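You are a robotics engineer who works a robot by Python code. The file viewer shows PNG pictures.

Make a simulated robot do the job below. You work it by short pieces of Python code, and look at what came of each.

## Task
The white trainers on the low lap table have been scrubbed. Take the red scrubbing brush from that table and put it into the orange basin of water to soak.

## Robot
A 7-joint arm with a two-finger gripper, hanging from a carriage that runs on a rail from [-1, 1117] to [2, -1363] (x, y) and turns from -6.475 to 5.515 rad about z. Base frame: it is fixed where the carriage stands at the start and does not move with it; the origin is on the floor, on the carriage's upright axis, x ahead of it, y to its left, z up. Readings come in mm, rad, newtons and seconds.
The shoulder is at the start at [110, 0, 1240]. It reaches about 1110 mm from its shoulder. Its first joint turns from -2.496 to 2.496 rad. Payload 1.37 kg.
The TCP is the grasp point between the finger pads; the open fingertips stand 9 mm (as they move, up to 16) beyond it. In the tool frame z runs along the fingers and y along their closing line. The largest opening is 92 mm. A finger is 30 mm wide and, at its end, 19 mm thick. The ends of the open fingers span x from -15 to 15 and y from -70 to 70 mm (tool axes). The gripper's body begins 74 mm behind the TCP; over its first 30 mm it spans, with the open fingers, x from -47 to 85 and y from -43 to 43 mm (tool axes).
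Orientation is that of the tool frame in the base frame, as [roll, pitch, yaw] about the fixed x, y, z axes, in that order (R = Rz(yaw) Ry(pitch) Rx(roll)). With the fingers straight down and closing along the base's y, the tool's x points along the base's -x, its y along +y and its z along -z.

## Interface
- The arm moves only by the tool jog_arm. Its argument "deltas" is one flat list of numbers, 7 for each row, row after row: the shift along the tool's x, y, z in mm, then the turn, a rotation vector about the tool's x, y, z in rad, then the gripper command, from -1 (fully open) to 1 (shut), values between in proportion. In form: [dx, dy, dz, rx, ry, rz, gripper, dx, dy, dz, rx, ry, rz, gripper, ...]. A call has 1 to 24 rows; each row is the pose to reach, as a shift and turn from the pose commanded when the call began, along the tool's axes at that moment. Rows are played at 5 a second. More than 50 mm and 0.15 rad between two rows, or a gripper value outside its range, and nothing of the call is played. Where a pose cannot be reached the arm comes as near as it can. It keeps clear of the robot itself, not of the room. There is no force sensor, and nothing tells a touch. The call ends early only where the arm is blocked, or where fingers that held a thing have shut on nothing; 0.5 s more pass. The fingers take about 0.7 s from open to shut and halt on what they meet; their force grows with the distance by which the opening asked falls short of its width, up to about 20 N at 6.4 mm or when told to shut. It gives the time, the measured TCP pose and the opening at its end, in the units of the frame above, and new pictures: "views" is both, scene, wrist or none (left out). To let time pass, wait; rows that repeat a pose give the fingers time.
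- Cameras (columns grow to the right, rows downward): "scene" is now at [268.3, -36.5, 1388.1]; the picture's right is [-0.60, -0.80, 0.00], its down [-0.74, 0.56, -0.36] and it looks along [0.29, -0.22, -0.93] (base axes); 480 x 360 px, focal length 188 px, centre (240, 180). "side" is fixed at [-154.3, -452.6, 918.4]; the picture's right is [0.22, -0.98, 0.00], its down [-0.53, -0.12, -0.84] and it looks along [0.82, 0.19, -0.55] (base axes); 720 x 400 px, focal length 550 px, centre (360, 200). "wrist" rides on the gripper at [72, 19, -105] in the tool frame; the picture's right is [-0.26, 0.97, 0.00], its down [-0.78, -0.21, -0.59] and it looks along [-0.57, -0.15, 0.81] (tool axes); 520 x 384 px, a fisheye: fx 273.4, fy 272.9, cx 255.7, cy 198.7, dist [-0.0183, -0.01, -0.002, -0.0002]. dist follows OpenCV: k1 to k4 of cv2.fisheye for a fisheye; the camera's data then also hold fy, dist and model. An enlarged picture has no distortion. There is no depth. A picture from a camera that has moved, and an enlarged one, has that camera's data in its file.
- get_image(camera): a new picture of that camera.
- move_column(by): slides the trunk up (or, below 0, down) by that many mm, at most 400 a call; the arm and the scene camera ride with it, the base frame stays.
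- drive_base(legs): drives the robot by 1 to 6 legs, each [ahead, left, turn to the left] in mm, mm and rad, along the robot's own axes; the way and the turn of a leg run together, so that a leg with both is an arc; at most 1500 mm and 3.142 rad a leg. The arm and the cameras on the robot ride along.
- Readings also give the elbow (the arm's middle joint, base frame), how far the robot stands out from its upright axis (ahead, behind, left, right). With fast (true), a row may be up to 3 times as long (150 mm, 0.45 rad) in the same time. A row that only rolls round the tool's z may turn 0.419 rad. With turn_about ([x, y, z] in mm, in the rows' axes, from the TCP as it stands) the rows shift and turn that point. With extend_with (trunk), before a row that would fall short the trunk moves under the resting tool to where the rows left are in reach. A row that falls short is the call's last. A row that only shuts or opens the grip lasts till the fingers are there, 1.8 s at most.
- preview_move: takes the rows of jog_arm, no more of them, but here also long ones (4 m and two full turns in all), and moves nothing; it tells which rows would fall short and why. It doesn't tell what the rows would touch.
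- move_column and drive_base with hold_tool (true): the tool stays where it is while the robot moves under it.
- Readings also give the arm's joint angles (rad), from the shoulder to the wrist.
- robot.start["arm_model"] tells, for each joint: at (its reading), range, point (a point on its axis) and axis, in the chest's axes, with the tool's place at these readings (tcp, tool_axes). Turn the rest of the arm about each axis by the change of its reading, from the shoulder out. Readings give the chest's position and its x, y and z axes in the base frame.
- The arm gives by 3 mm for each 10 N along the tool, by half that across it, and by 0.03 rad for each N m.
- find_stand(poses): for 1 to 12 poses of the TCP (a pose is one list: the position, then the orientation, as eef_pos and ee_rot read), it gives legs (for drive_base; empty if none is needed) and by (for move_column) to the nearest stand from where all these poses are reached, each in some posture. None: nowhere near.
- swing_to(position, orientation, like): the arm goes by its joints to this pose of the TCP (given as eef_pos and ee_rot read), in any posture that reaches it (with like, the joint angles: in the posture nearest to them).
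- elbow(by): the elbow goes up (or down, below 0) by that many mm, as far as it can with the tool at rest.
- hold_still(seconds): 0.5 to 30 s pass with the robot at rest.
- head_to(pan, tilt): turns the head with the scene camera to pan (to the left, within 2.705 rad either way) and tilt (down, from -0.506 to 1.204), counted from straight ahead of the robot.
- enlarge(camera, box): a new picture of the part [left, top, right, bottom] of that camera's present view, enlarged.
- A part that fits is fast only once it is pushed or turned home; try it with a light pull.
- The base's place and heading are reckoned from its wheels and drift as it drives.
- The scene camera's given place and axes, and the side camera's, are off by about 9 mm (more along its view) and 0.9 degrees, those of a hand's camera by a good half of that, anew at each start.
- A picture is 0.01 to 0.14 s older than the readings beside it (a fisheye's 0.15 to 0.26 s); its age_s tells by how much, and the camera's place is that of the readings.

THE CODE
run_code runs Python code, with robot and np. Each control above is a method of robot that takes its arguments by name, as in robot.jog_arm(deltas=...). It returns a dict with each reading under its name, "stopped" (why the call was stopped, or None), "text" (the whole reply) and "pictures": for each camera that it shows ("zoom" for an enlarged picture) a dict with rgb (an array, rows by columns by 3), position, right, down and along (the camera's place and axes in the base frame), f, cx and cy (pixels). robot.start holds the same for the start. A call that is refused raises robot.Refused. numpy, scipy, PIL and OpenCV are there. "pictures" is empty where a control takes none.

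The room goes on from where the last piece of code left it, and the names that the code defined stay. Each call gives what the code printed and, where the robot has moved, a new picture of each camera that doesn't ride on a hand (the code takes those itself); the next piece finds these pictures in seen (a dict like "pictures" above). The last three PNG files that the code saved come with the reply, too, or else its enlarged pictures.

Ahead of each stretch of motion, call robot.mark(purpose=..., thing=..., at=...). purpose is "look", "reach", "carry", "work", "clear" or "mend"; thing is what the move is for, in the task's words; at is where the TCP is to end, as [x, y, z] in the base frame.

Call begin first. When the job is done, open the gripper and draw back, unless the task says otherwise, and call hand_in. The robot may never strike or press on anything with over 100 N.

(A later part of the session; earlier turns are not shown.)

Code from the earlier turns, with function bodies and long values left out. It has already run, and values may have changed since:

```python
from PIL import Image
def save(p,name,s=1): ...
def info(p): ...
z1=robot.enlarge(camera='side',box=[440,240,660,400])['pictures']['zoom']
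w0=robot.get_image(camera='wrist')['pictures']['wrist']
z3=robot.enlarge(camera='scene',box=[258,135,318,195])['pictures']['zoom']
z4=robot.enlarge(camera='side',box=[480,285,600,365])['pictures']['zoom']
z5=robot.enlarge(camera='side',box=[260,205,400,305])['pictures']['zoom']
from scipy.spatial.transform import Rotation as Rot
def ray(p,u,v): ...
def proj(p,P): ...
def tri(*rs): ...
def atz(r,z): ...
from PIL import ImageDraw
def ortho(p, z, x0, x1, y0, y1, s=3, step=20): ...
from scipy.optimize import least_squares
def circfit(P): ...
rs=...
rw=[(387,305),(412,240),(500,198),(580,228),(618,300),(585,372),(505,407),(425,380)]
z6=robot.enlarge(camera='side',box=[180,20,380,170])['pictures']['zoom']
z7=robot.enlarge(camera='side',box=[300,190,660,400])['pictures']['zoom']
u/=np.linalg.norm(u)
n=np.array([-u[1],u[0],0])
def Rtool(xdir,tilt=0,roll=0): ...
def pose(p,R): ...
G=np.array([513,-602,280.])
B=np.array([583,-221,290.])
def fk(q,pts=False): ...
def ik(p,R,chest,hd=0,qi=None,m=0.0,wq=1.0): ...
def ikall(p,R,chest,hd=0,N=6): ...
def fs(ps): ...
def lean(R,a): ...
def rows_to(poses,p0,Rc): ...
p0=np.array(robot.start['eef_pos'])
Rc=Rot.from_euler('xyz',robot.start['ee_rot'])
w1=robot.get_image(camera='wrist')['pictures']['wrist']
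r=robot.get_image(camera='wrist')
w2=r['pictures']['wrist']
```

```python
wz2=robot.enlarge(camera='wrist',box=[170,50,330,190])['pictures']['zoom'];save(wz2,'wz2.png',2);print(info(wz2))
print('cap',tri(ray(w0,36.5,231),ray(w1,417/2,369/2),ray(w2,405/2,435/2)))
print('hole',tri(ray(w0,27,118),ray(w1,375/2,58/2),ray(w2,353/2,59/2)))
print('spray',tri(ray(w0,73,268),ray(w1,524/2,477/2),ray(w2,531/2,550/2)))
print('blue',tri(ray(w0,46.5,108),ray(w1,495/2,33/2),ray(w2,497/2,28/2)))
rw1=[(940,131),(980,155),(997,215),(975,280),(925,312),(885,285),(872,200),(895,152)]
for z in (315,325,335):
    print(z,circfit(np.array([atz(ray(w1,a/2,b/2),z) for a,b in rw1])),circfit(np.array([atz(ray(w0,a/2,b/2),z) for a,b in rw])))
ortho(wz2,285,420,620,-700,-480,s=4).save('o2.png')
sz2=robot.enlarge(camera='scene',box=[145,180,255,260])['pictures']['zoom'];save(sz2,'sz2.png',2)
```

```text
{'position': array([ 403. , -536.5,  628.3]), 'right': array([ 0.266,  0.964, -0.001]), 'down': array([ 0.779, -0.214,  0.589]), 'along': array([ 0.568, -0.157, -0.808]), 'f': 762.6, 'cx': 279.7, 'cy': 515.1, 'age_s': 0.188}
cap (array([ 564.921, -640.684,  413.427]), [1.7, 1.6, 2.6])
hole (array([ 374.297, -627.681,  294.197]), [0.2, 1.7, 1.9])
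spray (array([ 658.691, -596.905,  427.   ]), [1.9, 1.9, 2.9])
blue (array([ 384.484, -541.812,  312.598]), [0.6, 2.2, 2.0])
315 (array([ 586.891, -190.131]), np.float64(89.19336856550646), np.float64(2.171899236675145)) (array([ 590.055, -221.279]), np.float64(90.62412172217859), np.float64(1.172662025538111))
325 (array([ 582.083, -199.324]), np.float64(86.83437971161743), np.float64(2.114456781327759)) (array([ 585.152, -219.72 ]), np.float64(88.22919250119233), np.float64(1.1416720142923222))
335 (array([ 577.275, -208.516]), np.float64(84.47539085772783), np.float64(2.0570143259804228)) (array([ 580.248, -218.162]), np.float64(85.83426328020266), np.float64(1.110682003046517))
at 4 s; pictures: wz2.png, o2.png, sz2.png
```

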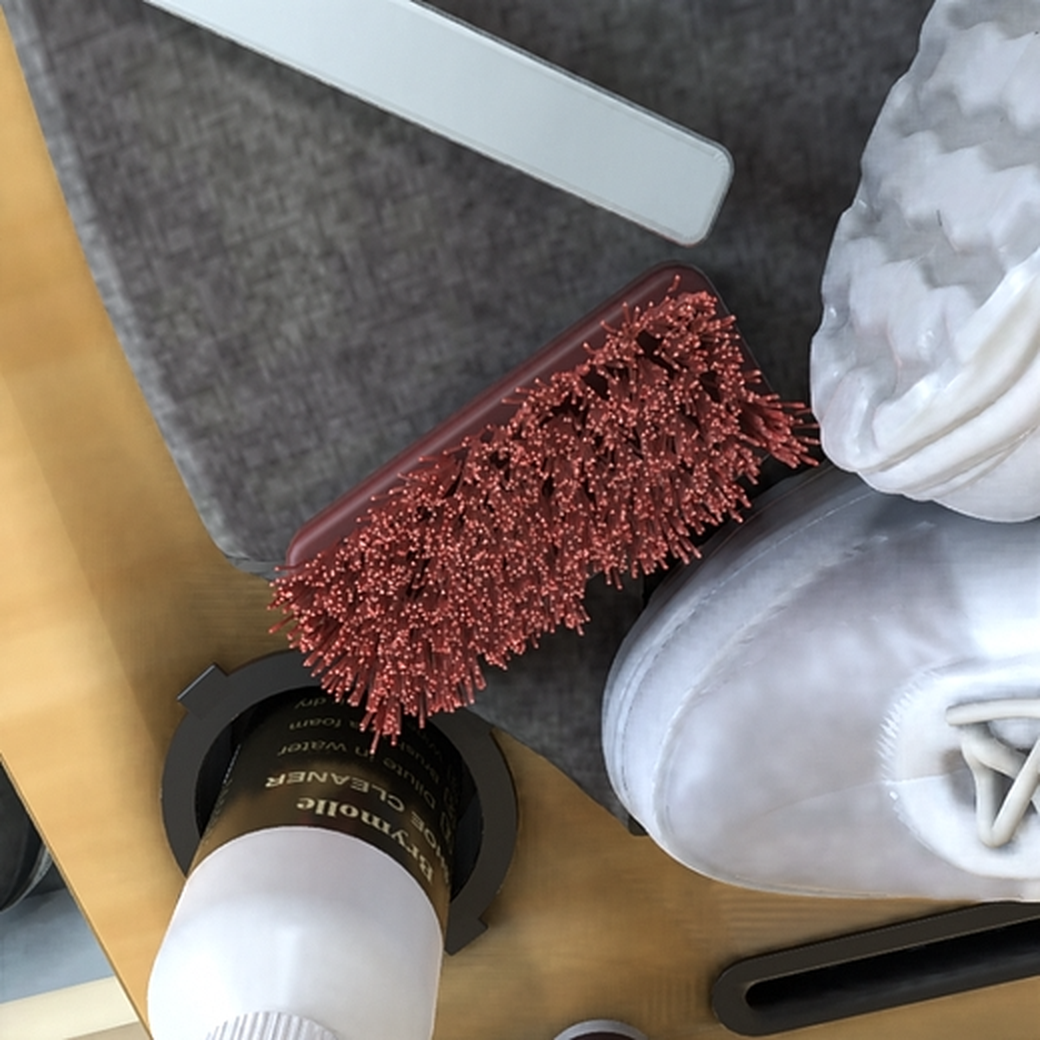

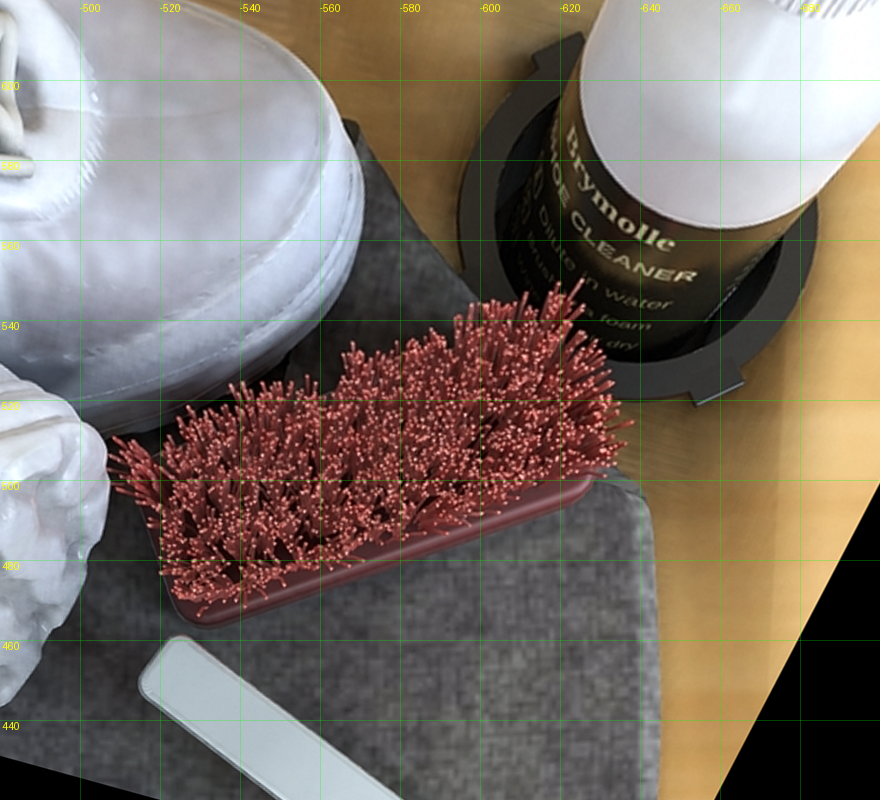

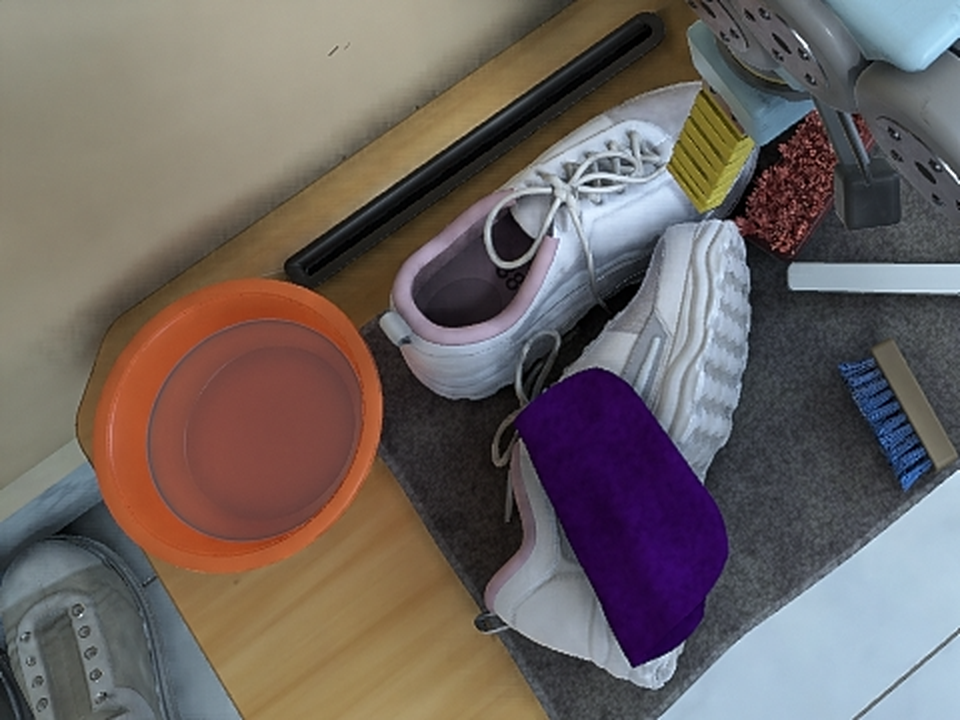

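```python
from scipy.spatial.transform import Slerp
def cur():
    r=robot.get_image(camera='wrist');return r
def gcmd(w): return 1-2*w/92
def seg(pa,Ra,ga,pb,Rb,gb,N):
    sl=Slerp([0,1],Rot.concatenate([Ra,Rb]))
    v=np.minimum(np.minimum(np.arange(1,N+1),np.arange(N,0,-1))/2.5,1);s=np.cumsum(v)/v.sum();s[-1]=1
    return [(pa+(pb-pa)*t,sl(t),ga+(gb-ga)*t) for t in s]
pc=np.array([475.6,-555.6,522.6]);Rc=Rot.from_euler('xyz',[-3.14,0.001,3.137])
Rg=Rtool(u,0.12,0.0)
G=np.array([509,-591,297.])
pre=G-135*Rg.as_matrix()[:,2]
rows=rows_to(seg(pc,Rc,-1,pre,Rg,gcmd(60),15),pc,Rc)
pv=robot.preview_move(deltas=rows)['text'];print(pv)
if pv.startswith('every'):
    robot.mark(purpose='reach',thing='red scrubbing brush',at=[float(a) for a in G])
    r=robot.jog_arm(deltas=rows);print(r['text'],pre,Rg.as_euler('xyz'))
    pc,Rc=pre,Rg
    w3=robot.get_image(camera='wrist')['pictures']['wrist'];save(w3,'w3.png',2);print(info(w3))
```

```text
every row is in reach
clock: 7.6
eef_pos: [503.0, -576.7, 430.3]
ee_rot: [3.139, -0.119, -1.235]
gripper_width: 60.5
joint angles: [-0.079, 0.005, 0.518, 0.407, 0.922, -0.531, -1.785]
elbow: [272.5, -569.5, 724.3]
joints allow a turn about the tool's z of: [5.76, -1.222]
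trunk travel left (down, up): [-6.0, 575.0]
robot x, y, heading: [-1.7, -375.9, -0.001]
stands out: [556.0, 140.0, 100.0, 285.0]
chest position: [0.9, -373.8, 1089.5]
chest axes: [[1.0, -0.0041, 0.0], [0.0041, 1.0, 0.0001], [0.0, -0.0001, 1.0]]
head pan, tilt: [-0.648, 1.201] [ 503.73  -575.722  431.029] [ 3.142 -0.12  -1.239]
{'position': array([ 504.1, -638.2,  543. ]), 'right': array([-0.997, -0.072, -0.029]), 'down': array([-0.077,  0.868,  0.49 ]), 'along': array([-0.01 ,  0.491, -0.871]), 'f': 273.4, 'cx': 255.7, 'cy': 198.7, 'fy': 272.9, 'dist': array([-0.018, -0.01 , -0.002, -0.   ]), 'model': 'fisheye', 'age_s': 0.187}
at 8 s; pictures: scene, side, w3.png
```

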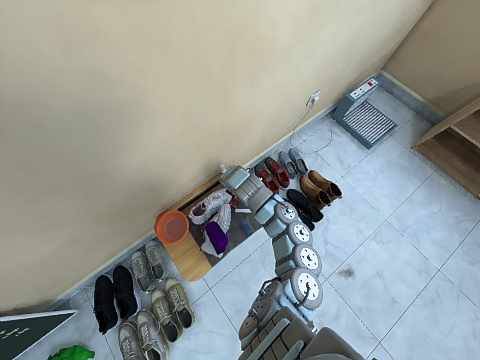

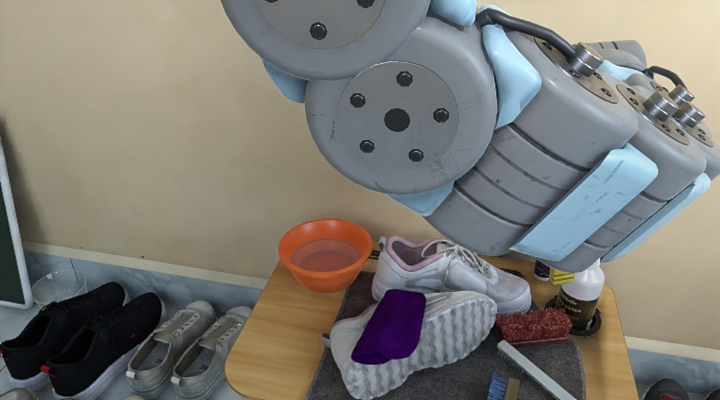

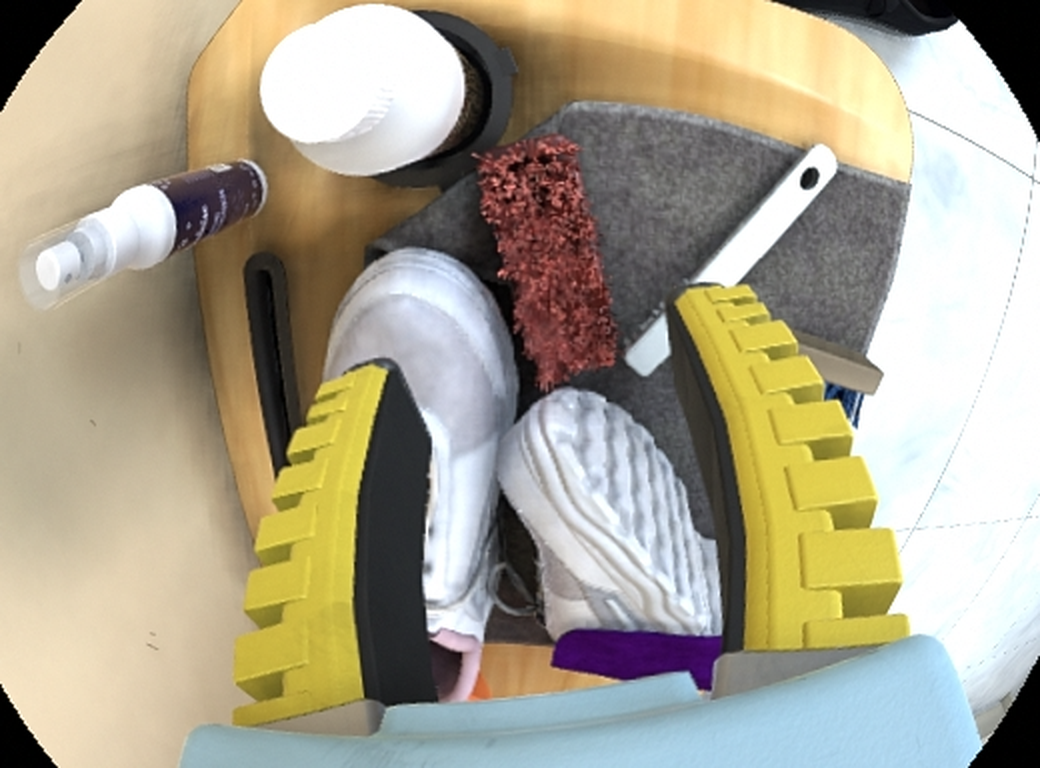

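```python
wz3=robot.enlarge(camera='wrist',box=[160,15,350,205])['pictures']['zoom'];save(wz3,'wz3.png',2);print(info(wz3))
sd3=robot.enlarge(camera='side',box=[490,255,630,355])['pictures']['zoom'];save(sd3,'sd3.png',1.5)
sz3=robot.enlarge(camera='scene',box=[205,155,285,225])['pictures']['zoom'];save(sz3,'sz3.png',2)
```

```text
{'position': array([ 504.1, -638.2,  543. ]), 'right': array([-0.997, -0.072, -0.029]), 'down': array([-0.077,  0.868,  0.49 ]), 'along': array([-0.01 ,  0.491, -0.871]), 'f': 585.9, 'cx': 261.9, 'cy': 504.8, 'age_s': 0.187}
at 8 s; pictures: wz3.png, sd3.png, sz3.png
```

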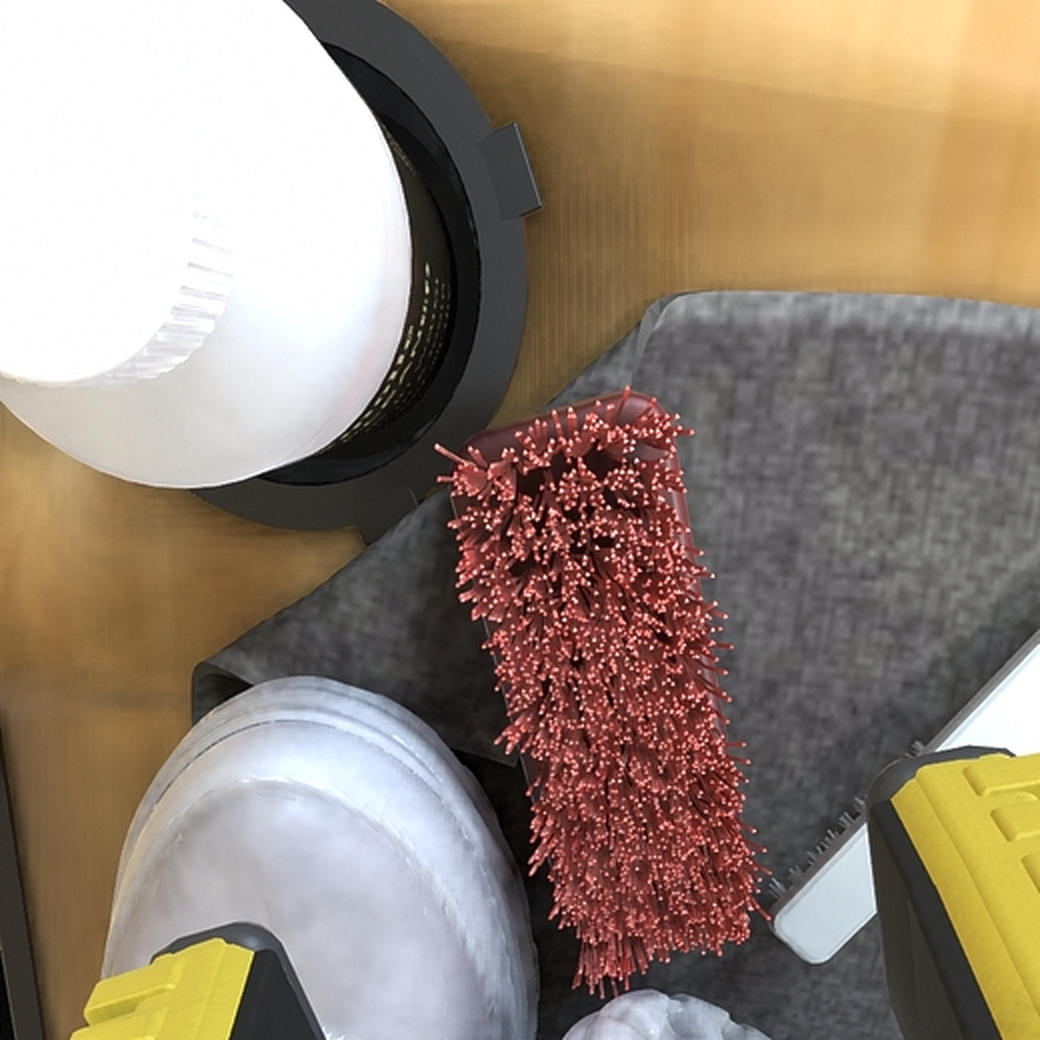

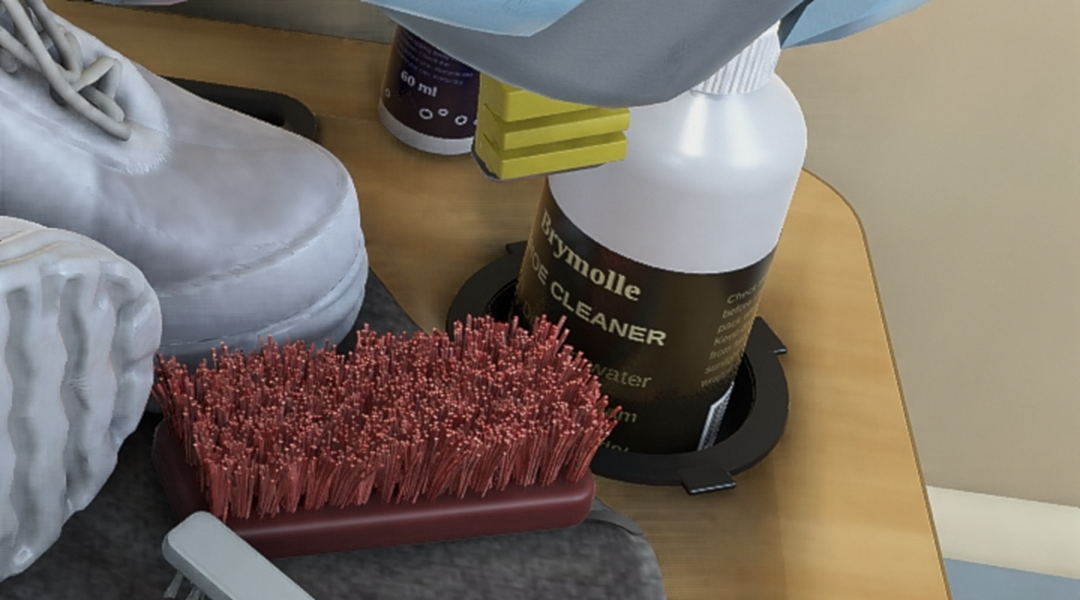

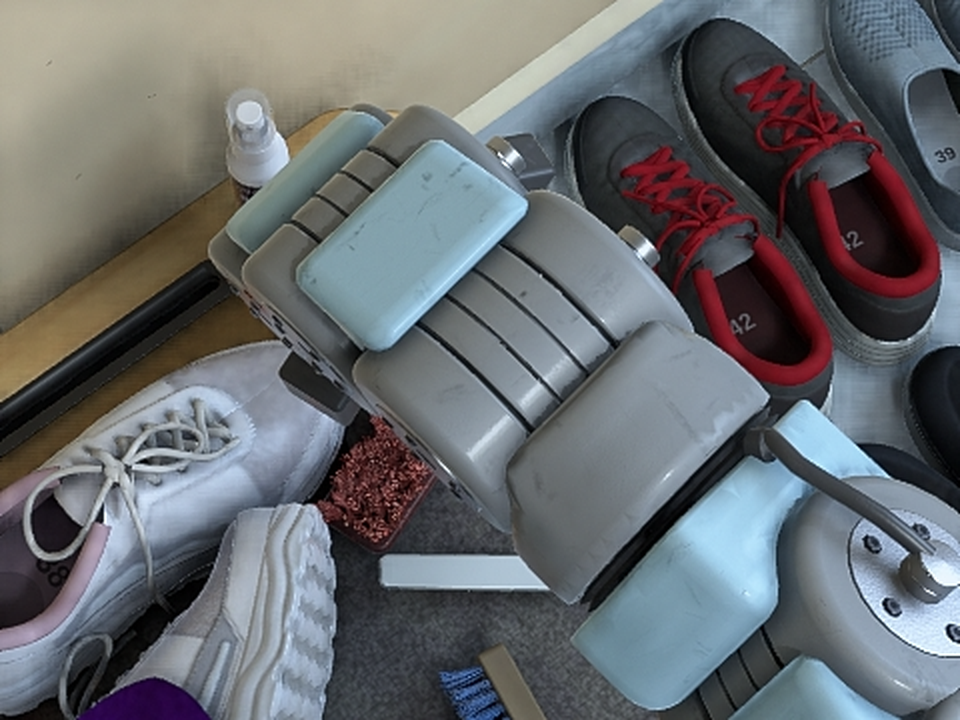

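```python
views=dict(w0=(w0,2,'w',0),w1=(w1,2,'w',1),w2=(w2,2,'w',2),wz2=(wz2,2,'w',2),w3=(w3,2,'w',3),wz3=(wz3,2,'w',3),
 z3=(z3,2,'c',4),sz2=(sz2,2,'c',5),sz3=(sz3,2,'c',6),z1=(z1,1,'s',7),z4=(z4,1.5,'s',7),z5=(z5,1.5,'s',7),z6=(z6,1.5,'s',7),z7=(z7,1.5,'s',7),sd3=(sd3,1.5,'s',7))
obs=dict(
 tabA=dict(wz3=(541,207),wz2=(215,663),z4=(877,389)),
 tabB=dict(wz3=(516,122),wz2=(177,697),z4=(934,379)),
 brF=dict(wz3=(438,447),wz2=(373,752),z4=(719,173),z3=(471,270)),
 brN=dict(wz3=(628,390),wz2=(271,631),z4=(790,286)),
 gtip=dict(wz3=(793,945),wz2=(718,200),z4=(243,432),z3=(434,494),sz3=(381,570),sz2=(789,275),w1=(551,115)),
 hole=dict(w3=(809,178),w2=(353,59),w1=(375,58),w0=(54,236),z3=(680,501)),
 spray=dict(w3=(48,270),w2=(531,552),w1=(524,478),w0=(146,537),z3=(318,14),z7=(765,56),sz3=(249,111)),
 cap=dict(w2=(405,435),w1=(417,369),w0=(73,461),z3=(504,111),z1=(461,36)),
 fold=dict(wz3=(199,664),wz2=(633,835)),
 heel=dict(w0=(340,350),w1=(878,231),w2=(937,270),sz2=(396,328),z5=(856,197)),
)
names=list(obs)
def corr(vn,x):
    p,s,c,k=views[vn];i='wcs'.index(c);d=x[6*i:6*i+6]
    M=np.c_[p['right'],p['down'],p['along']];M2=M@Rot.from_rotvec(d[3:]).as_matrix()
    q=dict(p);q['position']=p['position']+M@d[:3];
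    if k<7:
        e=x[22+6*k:28+6*k];q['position']=q['position']+e[:3];M2=Rot.from_rotvec(e[3:]).as_matrix()@M2
    if k in (0,4):
        Ro=Rot.from_euler('z',x[21]).as_matrix();q['position']=Ro@q['position']+x[18:21];M2=Ro@M2
    q['right'],q['down'],q['along']=M2.T;return q
NP=22+42
sig=np.r_[[3,3,4,.006,.006,.006],[5,5,9,.01,.01,.01]*2,[3,4,.1,.004],([.8]*3+[.002]*3)*7]
def res(x):
    cs={v:corr(v,x) for v in views};out=[x[:NP]/sig]
    def one(v,uv,P):
        p,s,c,k=views[v];sg=max(0.7,p['f']/(900 if c=='w' else 1500))
        return (proj(cs[v],P)[0]-np.array(uv)/s)/sg
    for j,nm in enumerate(names):
        for v,uv in obs[nm].items(): out.append(one(v,uv,x[NP+3*j:NP+3*j+3]))
    Ro=Rot.from_euler('z',x[21]).as_matrix()
    for sg_,uv in ((1,(342,482)),(-1,(682,517))):
        out.append(one('z6',uv,Ro@np.array([476.1,-180.2+sg_*x[-1],581])+x[18:21])/5)
    return np.concatenate(out)
x0=np.r_[np.zeros(NP),np.concatenate([tri(*[ray(views[v][0],a/views[v][1],b/views[v][1]) for v,(a,b) in obs[nm].items()])[0] for nm in names]),58]
sol=least_squares(res,x0,x_scale=np.r_[sig,np.ones(len(x0)-NP)],loss='soft_l1');X=sol.x
print(sol.cost,len(sol.fun),X[:22],X[-1])
cov=np.sqrt(np.diag(np.linalg.inv(sol.jac.T@sol.jac)))
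for j,nm in enumerate(names): print(nm,X[NP+3*j:NP+3*j+3],cov[NP+3*j:NP+3*j+3])
C={v:corr(v,X) for v in views}
def cr(v,a,b): return ray(C[v],a/views[v][1],b/views[v][1])
```

```text
22.871926350960806 156 [ -7.86    0.186   1.447   0.007   0.004   0.002   2.107   1.144   8.19
  -0.003   0.005   0.005  -5.937  -4.129 -13.132   0.006   0.     -0.011
  -0.873   0.216  -0.002   0.001] 62.175470261546614
tabA [ 517.092 -661.284  280.631] [1.107 1.281 3.989]
tabB [ 522.597 -673.511  280.888] [1.15  1.356 4.037]
brF [ 531.21  -622.389  320.99 ] [1.064 1.092 3.631]
brN [ 499.881 -633.442  321.663] [1.015 1.132 3.615]
gtip [ 449.515 -526.913  304.983] [0.953 0.983 3.463]
hole [ 370.977 -633.425  290.37 ] [1.325 1.384 3.718]
spray [ 657.849 -603.199  422.406] [1.752 1.29  3.146]
cap [ 563.6   -647.064  408.036] [1.504 1.411 3.317]
fold [ 582.766 -575.209  291.432] [1.288 1.071 3.941]
heel [ 545.42  -325.704  390.97 ] [1.657 1.838 3.616]
at 8 s; pictures: none, as the robot has not moved
```

```python
def overlay(v,polys,name):
    p,s,_,_=views[v];im=Image.fromarray(p['rgb']);im=im.resize((int(im.width*s),int(im.height*s)),Image.LANCZOS);d=ImageDraw.Draw(im)
    for cam,P,col in polys:
        uv=proj(cam,np.array(P))*s;d.line([tuple(a) for a in uv],fill=col,width=1)
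    im.save(name)
def tipbox(p,R,w,zt=13,th=19):
    return [p+R.apply([[-15,s*w/2,zt],[15,s*w/2,zt],[15,s*(w/2+th),zt],[-15,s*(w/2+th),zt],[-15,s*w/2,zt]]) for s in (1,-1)]
pol=[]
for cam,col in ((w3,'blue'),(C['w3'],'lime')):
    pol+=[(cam,P,col) for P in tipbox(pre,Rg,63)]
    pol+=[(cam,pre+Rg.apply([[15,s*(30+z*.14),z] for z in np.linspace(-70,10,9)]),col) for s in (1,-1)]
overlay('w3',pol,'ov.png')
ortho(C['wz3'],305,420,620,-700,-480,s=4).save('o3.png')
ortho(C['wz2'],305,420,620,-700,-480,s=4).save('o2.png')
# brush base, near side: right corner, left corner
print(tri(cr('wz3',655,403),cr('wz2',290,548),cr('z4',752,395)))
print('matcorner',tri(cr('wz3',668,296),cr('wz2',225,555),cr('z4',818,440)))
for z in (282,290):
    print(z,[atz(cr('wz2',a,b),z) for a,b in ((300,528),(655,264))])
```

```text
(array([ 492.738, -630.783,  295.744]), [0.6, 1.1, 0.6])
matcorner (array([ 492.376, -647.206,  286.86 ]), [1.5, 0.6, 1.4])
282 [array([ 491.922, -629.765,  282.   ]), array([ 460.783, -540.244,  282.   ])]
290 [array([ 489.842, -627.807,  290.   ]), array([ 459.425, -540.361,  290.   ])]
at 8 s; pictures: ov.png, o3.png, o2.png
```

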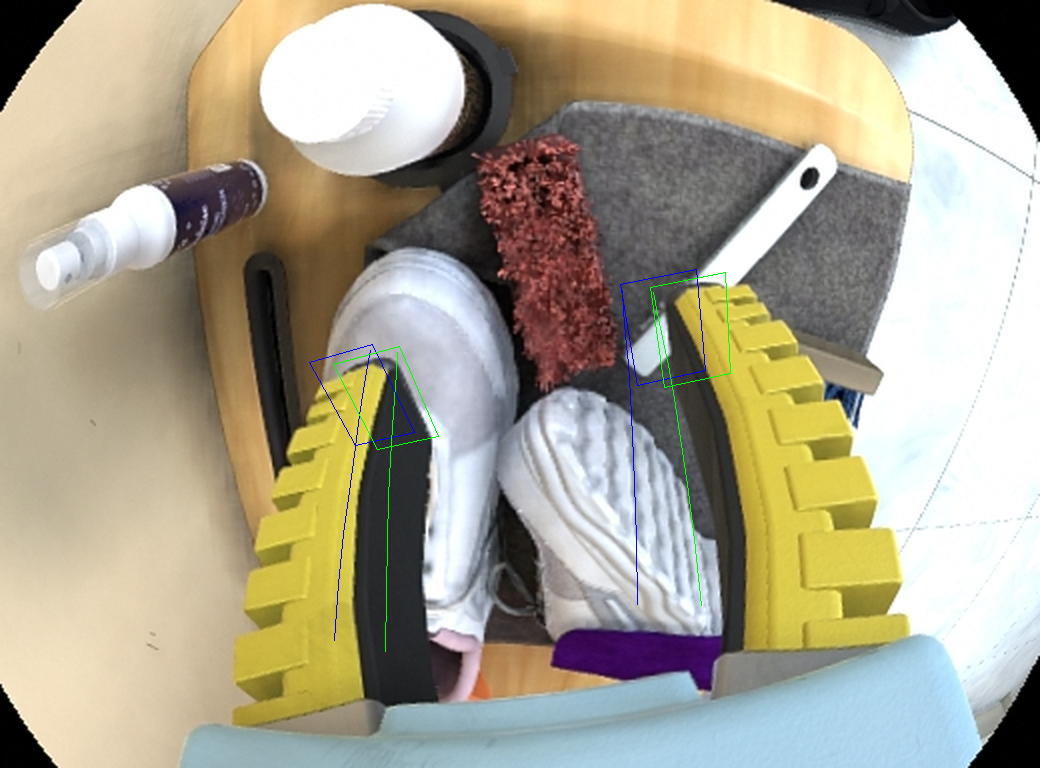

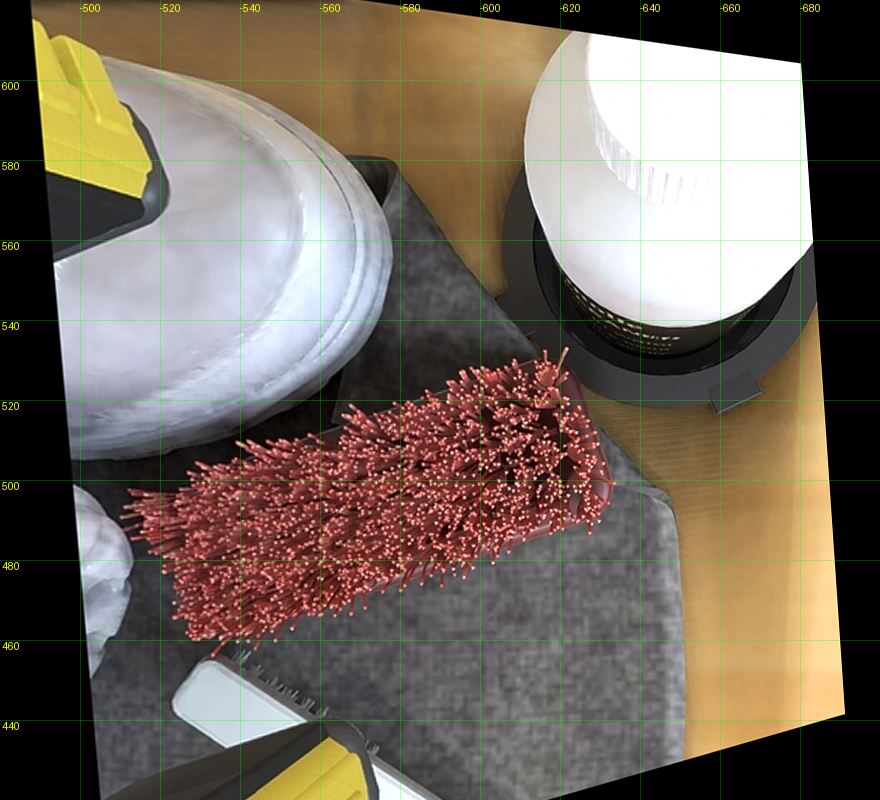

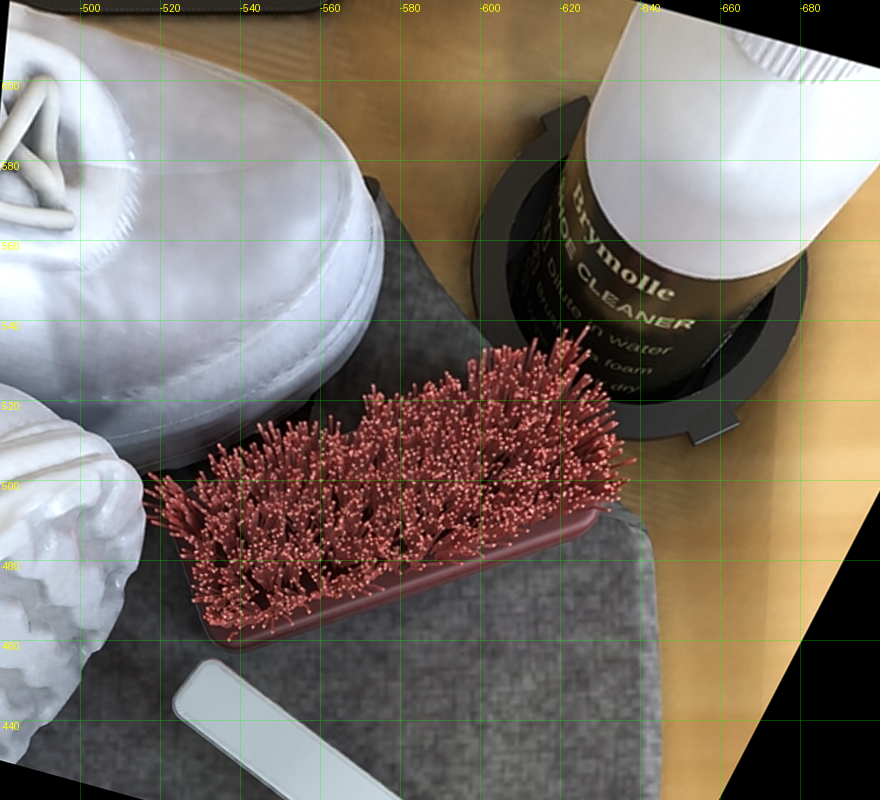

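```python
BC=np.array([493.5,-577.5,0]);G=BC+25*u-2*n+[0,0,304]
mid=G+[0,0,44]
rows=rows_to(seg(pc,Rc,gcmd(60),mid,Rg,gcmd(51),6),pc,Rc)
for i in range(6): rows[7*i+6]=gcmd(51)
robot.mark(purpose='reach',thing='red scrubbing brush',at=[float(a) for a in G])
r=robot.jog_arm(deltas=rows);print(r['text'],mid);pc=mid
w4=robot.get_image(camera='wrist')['pictures']['wrist'];save(w4,'w4.png',2);print(info(w4))
wz4=robot.enlarge(camera='wrist',box=[155,30,365,240])['pictures']['zoom'];save(wz4,'wz4.png',2);print(info(wz4))
sd4=robot.enlarge(camera='side',box=[480,270,620,360])['pictures']['zoom'];save(sd4,'sd4.png',1.5)
```

```text
clock: 9.3
eef_pos: [498.7, -602.1, 348.6]
ee_rot: [3.137, -0.119, -1.235]
gripper_width: 51.7
joint angles: [-0.237, 0.01, 0.456, 0.298, 0.824, -0.443, -1.951]
elbow: [279.5, -553.0, 686.1]
joints allow a turn about the tool's z of: [5.585, -1.047]
trunk travel left (down, up): [-6.0, 575.0]
robot x, y, heading: [-1.7, -375.9, -0.001]
stands out: [547.0, 140.0, 100.0, 311.0]
chest position: [0.8, -373.9, 1089.5]
chest axes: [[1.0, -0.0041, -0.0001], [0.0041, 1.0, 0.0], [0.0001, 0.0, 1.0]]
head pan, tilt: [-0.648, 1.201] [ 499.762 -601.785  348.   ]
{'position': array([ 500.5, -664.7,  459.9]), 'right': array([-0.997, -0.071, -0.028]), 'down': array([-0.075,  0.867,  0.492]), 'along': array([-0.011,  0.493, -0.87 ]), 'f': 273.4, 'cx': 255.7, 'cy': 198.7, 'fy': 272.9, 'dist': array([-0.018, -0.01 , -0.002, -0.   ]), 'model': 'fisheye', 'age_s': 0.192}
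{'position': array([ 500.5, -664.7,  459.9]), 'right': array([-0.997, -0.071, -0.028]), 'down': array([-0.075,  0.867,  0.492]), 'along': array([-0.011,  0.493, -0.87 ]), 'f': 541.9, 'cx': 247.5, 'cy': 426.4, 'age_s': 0.192}
at 9 s; pictures: scene, side, w4.png, wz4.png, sd4.png
```

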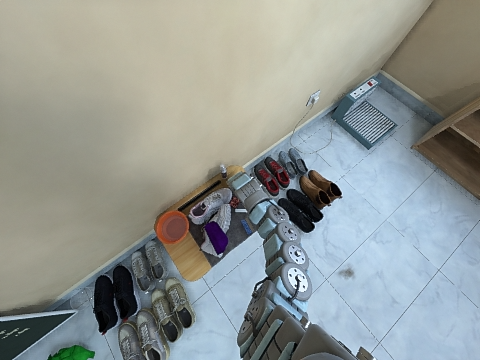

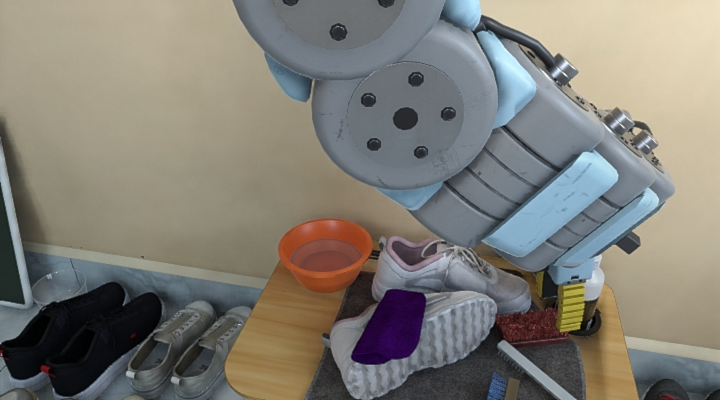

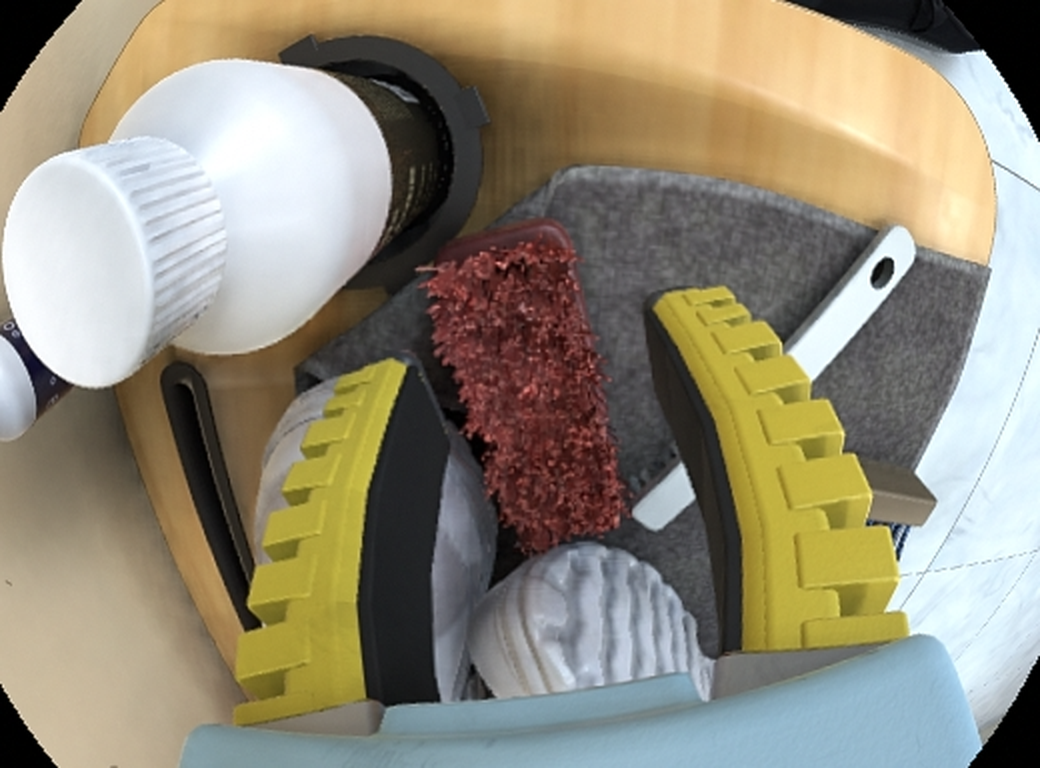

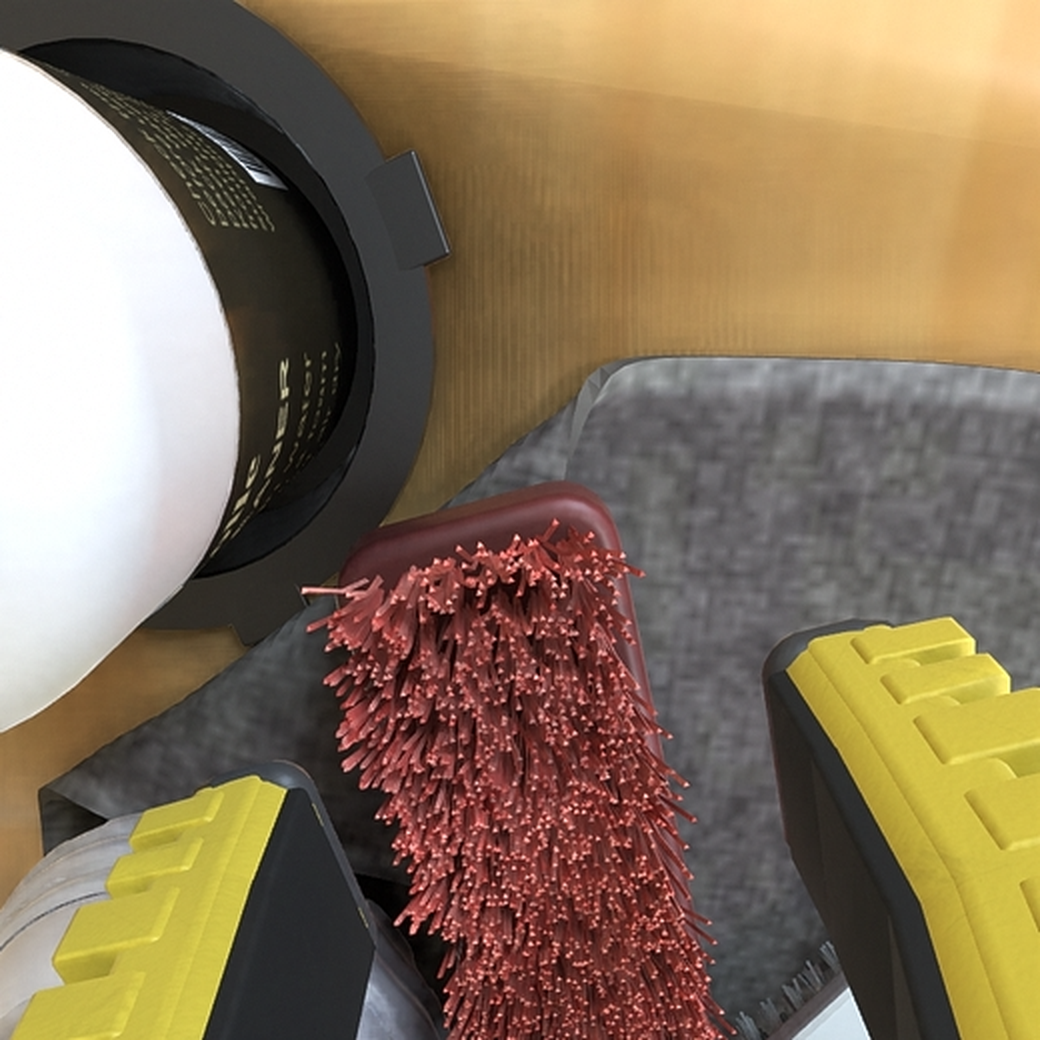

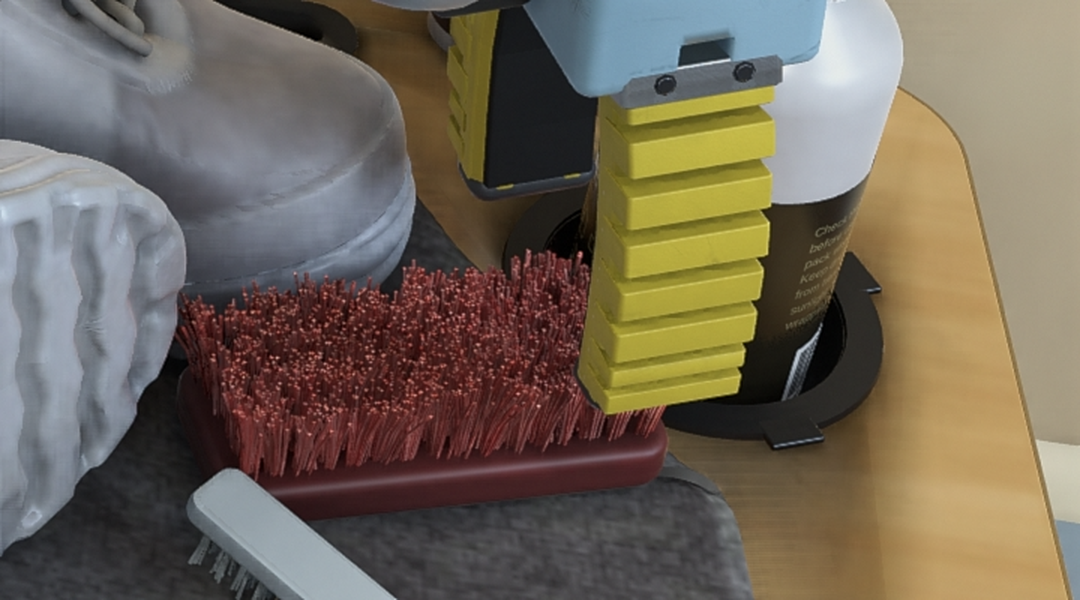

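```python
views={k:(p,s,c,(8 if kk==7 else kk)) for k,(p,s,c,kk) in views.items()}
views.update(w4=(w4,2,'w',7),wz4=(wz4,2,'w',7),sd4=(sd4,1.5,'s',8))
obs['tabA']['wz4']=(450,255);obs['tabB']['wz4']=(413,150);obs['brF']['wz4']=(304,592);obs['brN']['wz4']=(556,523);obs['fold']['wz4']=(42,789)
obs['hole']['w4']=(882,272);obs['gtip']['w4']=(642,524);obs['cap']['w4']=(72,268)
obs['f1']=dict(wz4=(952,617),sd4=(738,393));obs['f2']=dict(wz4=(305,790),sd4=(593,172));obs['f3']=dict(wz4=(374,945),sd4=(484,186))
names=list(obs)
def corr(vn,x):
    p,s,c,k=views[vn];i='wcs'.index(c);d=x[6*i:6*i+6]
    M=np.c_[p['right'],p['down'],p['along']];M2=M@Rot.from_rotvec(d[3:]).as_matrix()
    q=dict(p);q['position']=p['position']+M@d[:3];
    if k<8:
        e=x[22+6*k:28+6*k];q['position']=q['position']+e[:3];M2=Rot.from_rotvec(e[3:]).as_matrix()@M2
    if k in (0,4):
        Ro=Rot.from_euler('z',x[21]).as_matrix();q['position']=Ro@q['position']+x[18:21];M2=Ro@M2
    q['right'],q['down'],q['along']=M2.T;return q
NP=22+48
sig=np.r_[[5,4,5,.007,.007,.007],[6,6,11,.01,.01,.01]*2,[3,4,.1,.004],([.8]*3+[.002]*3)*8]
x0=np.r_[np.zeros(NP),np.concatenate([tri(*[ray(views[v][0],a/views[v][1],b/views[v][1]) for v,(a,b) in obs[nm].items()])[0] for nm in names]),58]
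sol=least_squares(res,x0,x_scale=np.r_[sig,np.ones(len(x0)-NP)],loss='soft_l1');X=sol.x
print(sol.cost,len(sol.fun),X[:22],X[-1])
cov=np.sqrt(np.diag(np.linalg.inv(sol.jac.T@sol.jac)))
for j,nm in enumerate(names): print(nm,X[NP+3*j:NP+3*j+3],cov[NP+3*j:NP+3*j+3],Rg.inv().apply(X[NP+3*j:NP+3*j+3]-mid))
C={v:corr(v,X) for v in views}
print('base corner',tri(cr('wz3',655,403),cr('wz2',290,548),cr('z4',752,395),cr('wz4',603,505)))
print('flap tip',tri(cr('wz3',518,765),cr('wz2',643,590)))
# heights of the base's near side at the grip: intersect side rays with the vertical plane of that side
def atplane(r,P,N): o,d=r;return o+d*((P-o)@N)/(d@N)
Pn=tri(cr('wz3',655,403),cr('wz2',290,548),cr('z4',752,395),cr('wz4',603,505))[0]-2*n
for a,b in ((650,398),(650,440),(360,440),(360,473)): print(atplane(cr('z4',a,b),Pn,n))
overlay('wz3',[(C['wz3'],P,'lime') for P in tipbox(G,Rg,51.5,14,21)]+[(C['wz3'],P,'cyan') for P in tipbox(G,Rg,51.5,-10,21)],'ov.png')
# basin
rs2=[(250,279),(335,303),(381,395),(355,490),(300,549),(220,572),(130,535),(94,440),(125,345),(180,296)]
for z in (325,335,345):
    print('rim',z,[circfit(np.array([atz(cr(v,a,b),z) for a,b in L]))[:2] for v,L in (('z5',rs),('w0',rw),('w1',rw1),('sz2',rs2))])
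ws=[(302,335),(335,270),(420,218),(525,201),(630,222),(700,268),(730,310)];ww=[(420,290),(445,235),(503,214),(562,236),(586,290),(560,345),(505,364),(445,343)];wc=[(260,320),(330,345),(362,415),(330,500),(240,541),(170,510),(148,440),(180,358)]
for z in (295,305,315):
    print('water',z,[circfit(np.array([atz(cr(v,a,b),z) for a,b in L]))[:2] for v,L in (('z5',ws),('w0',ww),('sz2',wc))])
bc=[(185,440),(205,380),(270,347),(335,370),(215,500),(270,518)]
print('bottom',circfit(np.array([atz(cr('sz2',a,b),279) for a,b in bc])))
```

```text
26.70111789749894 190 [ -7.738   0.891   2.026   0.008   0.005   0.001   1.808   1.029   8.613
  -0.003   0.005   0.004  -7.307  -4.382 -11.996   0.006   0.001  -0.011
  -1.166   0.223  -0.002   0.001] 61.999131564059546
tabA [ 517.722 -661.006  279.986] [1.081 1.038 3.874] [53.253  2.334 74.928]
tabB [ 523.428 -673.356  279.957] [1.115 1.084 3.951] [66.688  0.968 76.577]
brF [ 531.967 -621.947  320.77 ] [1.037 0.958 3.555] [ 26.089 -23.869  30.574]
brN [ 500.551 -633.122  321.018] [1.033 0.968 3.548] [26.436  9.474 30.365]
gtip [ 450.083 -526.53   304.742] [0.979 0.934 3.435] [-91.893  22.421  32.491]
hole [ 371.529 -633.286  290.184] [1.242 1.205 3.562] [-18.875 131.496  55.958]
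spray [ 658.473 -602.628  422.079] [1.627 1.268 3.349] [  61.045 -149.759  -67.255]
cap [ 565.028 -647.484  406.251] [1.262 1.143 3.33 ] [ 70.994 -46.795 -50.112]
fold [ 583.546 -574.706  290.528] [1.129 1.027 3.651] [ -5.169 -88.034  57.265]
heel [ 545.734 -325.28   390.819] [1.719 1.598 3.761] [-239.499 -133.631  -72.008]
f1 [ 460.323 -632.695  348.41 ] [1.101 1.042 3.324] [16.29  47.364  1.551]
f2 [ 527.342 -606.906  347.635] [1.066 1.053 3.457] [ 13.692 -24.402   2.019]
f3 [ 519.556 -583.459  343.582] [1.028 1.025 3.417] [-11.32  -24.688   3.086]
base corner (array([ 493.178, -630.508,  295.269]), [0.8, 1.0, 0.6, 0.5])
flap tip (array([ 516.638, -559.635,  303.19 ]), [3.3, 3.3])
[ 483.642 -608.996  299.681]
[ 484.494 -611.468  287.179]
[ 464.048 -552.199  293.614]
[ 464.588 -553.763  283.795]
rim 325 [(array([ 593.082, -214.274]), np.float64(83.92409038774184)), (array([ 580.023, -223.819]), np.float64(87.35940086397693)), (array([ 578.346, -201.54 ]), np.float64(87.19852034709396)), (array([ 576.619, -215.959]), np.float64(84.41500971650375))]
rim 335 [(array([ 580.549, -218.133]), np.float64(82.53372889539274)), (array([ 575.211, -222.354]), np.float64(84.98042630357847)), (array([ 573.615, -210.89 ]), np.float64(84.82236996911935)), (array([ 573.506, -217.966]), np.float64(83.56045002770381))]
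rim 345 [(array([ 568.017, -221.991]), np.float64(81.14336740304391)), (array([ 570.398, -220.89 ]), np.float64(82.60145174318286)), (array([ 568.885, -220.24 ]), np.float64(82.44621959114218)), (array([ 570.392, -219.974]), np.float64(82.7058903389092))]
water 295 [(array([ 587.581, -215.439]), np.float64(64.89199458242572)), (array([ 578.795, -222.643]), np.float64(66.67135411927597)), (array([ 575.403, -215.433]), np.float64(64.98328443288767))]
water 305 [(array([ 575.729, -219.096]), np.float64(63.86783712354664)), (array([ 574.377, -221.319]), np.float64(64.99288190228663)), (array([ 572.393, -217.387]), np.float64(64.34482809261253))]
water 315 [(array([ 563.877, -222.754]), np.float64(62.843679664668564)), (array([ 569.959, -219.995]), np.float64(63.31440968528875)), (array([ 569.384, -219.34 ]), np.float64(63.70637175234039))]
bottom (array([ 573.884, -219.015]), np.float64(51.46776658501906), np.float64(0.9872784351699598))
at 9 s; pictures: ov.png
```

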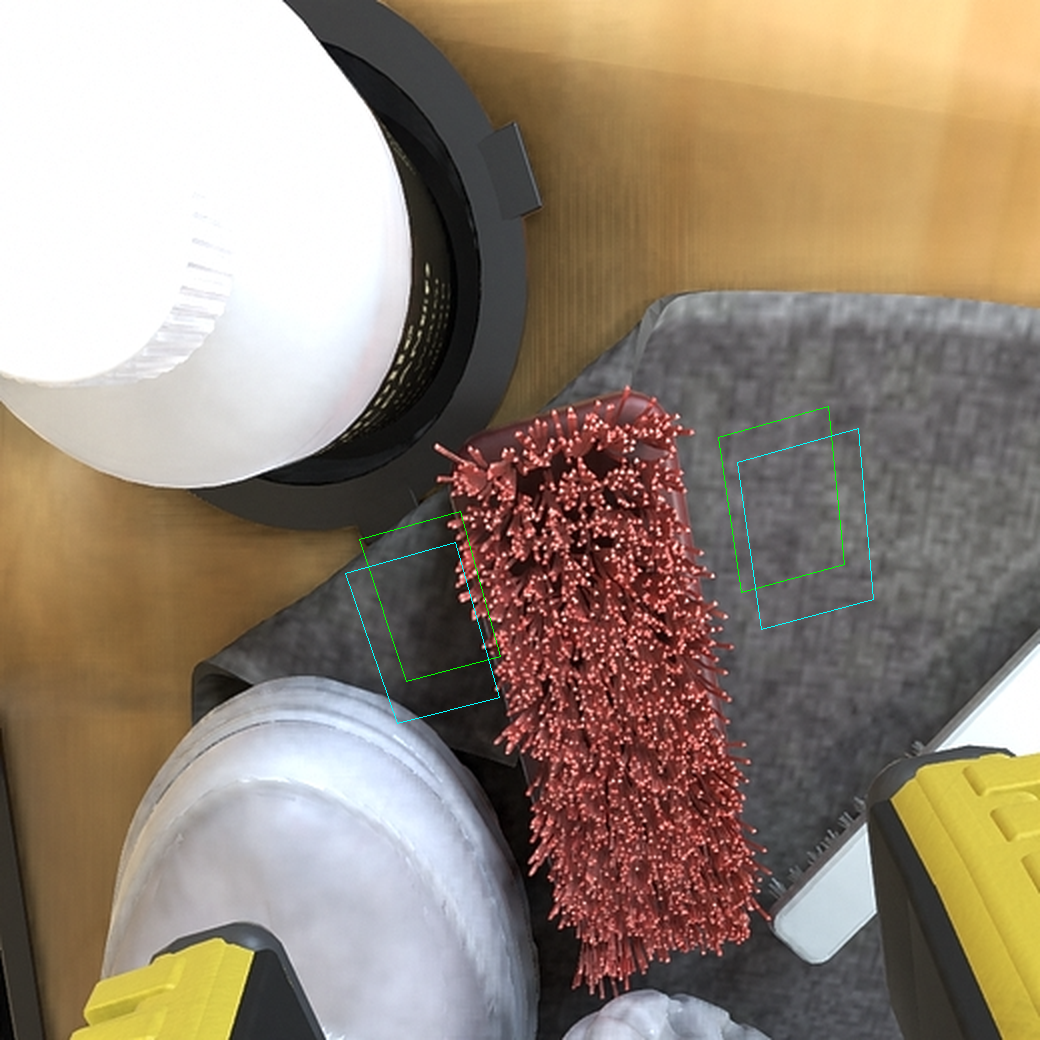

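```python
G=BC+26*u-0.3*n+[0,0,299.5]
P=seg(pc,Rc,gcmd(51),G,Rg,gcmd(51),5)+[(G,Rg,gcmd(51)),(G,Rg,1)]
robot.mark(purpose='reach',thing='red scrubbing brush',at=[float(a) for a in G])
r=robot.jog_arm(deltas=rows_to(P,pc,Rc));print(r['text'],G);pc=G
w5=robot.get_image(camera='wrist')['pictures']['wrist'];save(w5,'w5.png',2)
wz5=robot.enlarge(camera='wrist',box=[175,90,355,270])['pictures']['zoom'];save(wz5,'wz5.png',2)
sd5=robot.enlarge(camera='side',box=[480,285,620,375])['pictures']['zoom'];save(sd5,'sd5.png',1.5)
```

```text
clock: 11.8
eef_pos: [501.3, -603.5, 299.6]
ee_rot: [3.137, -0.119, -1.235]
gripper_width: 40.0
joint angles: [-0.319, 0.04, 0.405, 0.22, 0.757, -0.387, -2.058]
elbow: [300.3, -530.9, 662.4]
joints allow a turn about the tool's z of: [5.411, -0.873]
trunk travel left (down, up): [-6.0, 575.0]
robot x, y, heading: [-1.7, -375.9, -0.001]
stands out: [553.0, 140.0, 100.0, 312.0]
chest position: [0.9, -373.9, 1089.5]
chest axes: [[1.0, -0.0042, 0.0], [0.0042, 1.0, 0.0], [0.0, 0.0, 1.0]]
head pan, tilt: [-0.648, 1.201] [ 501.695 -602.176  299.5  ]
at 12 s; pictures: scene, side, w5.png, wz5.png, sd5.png
```

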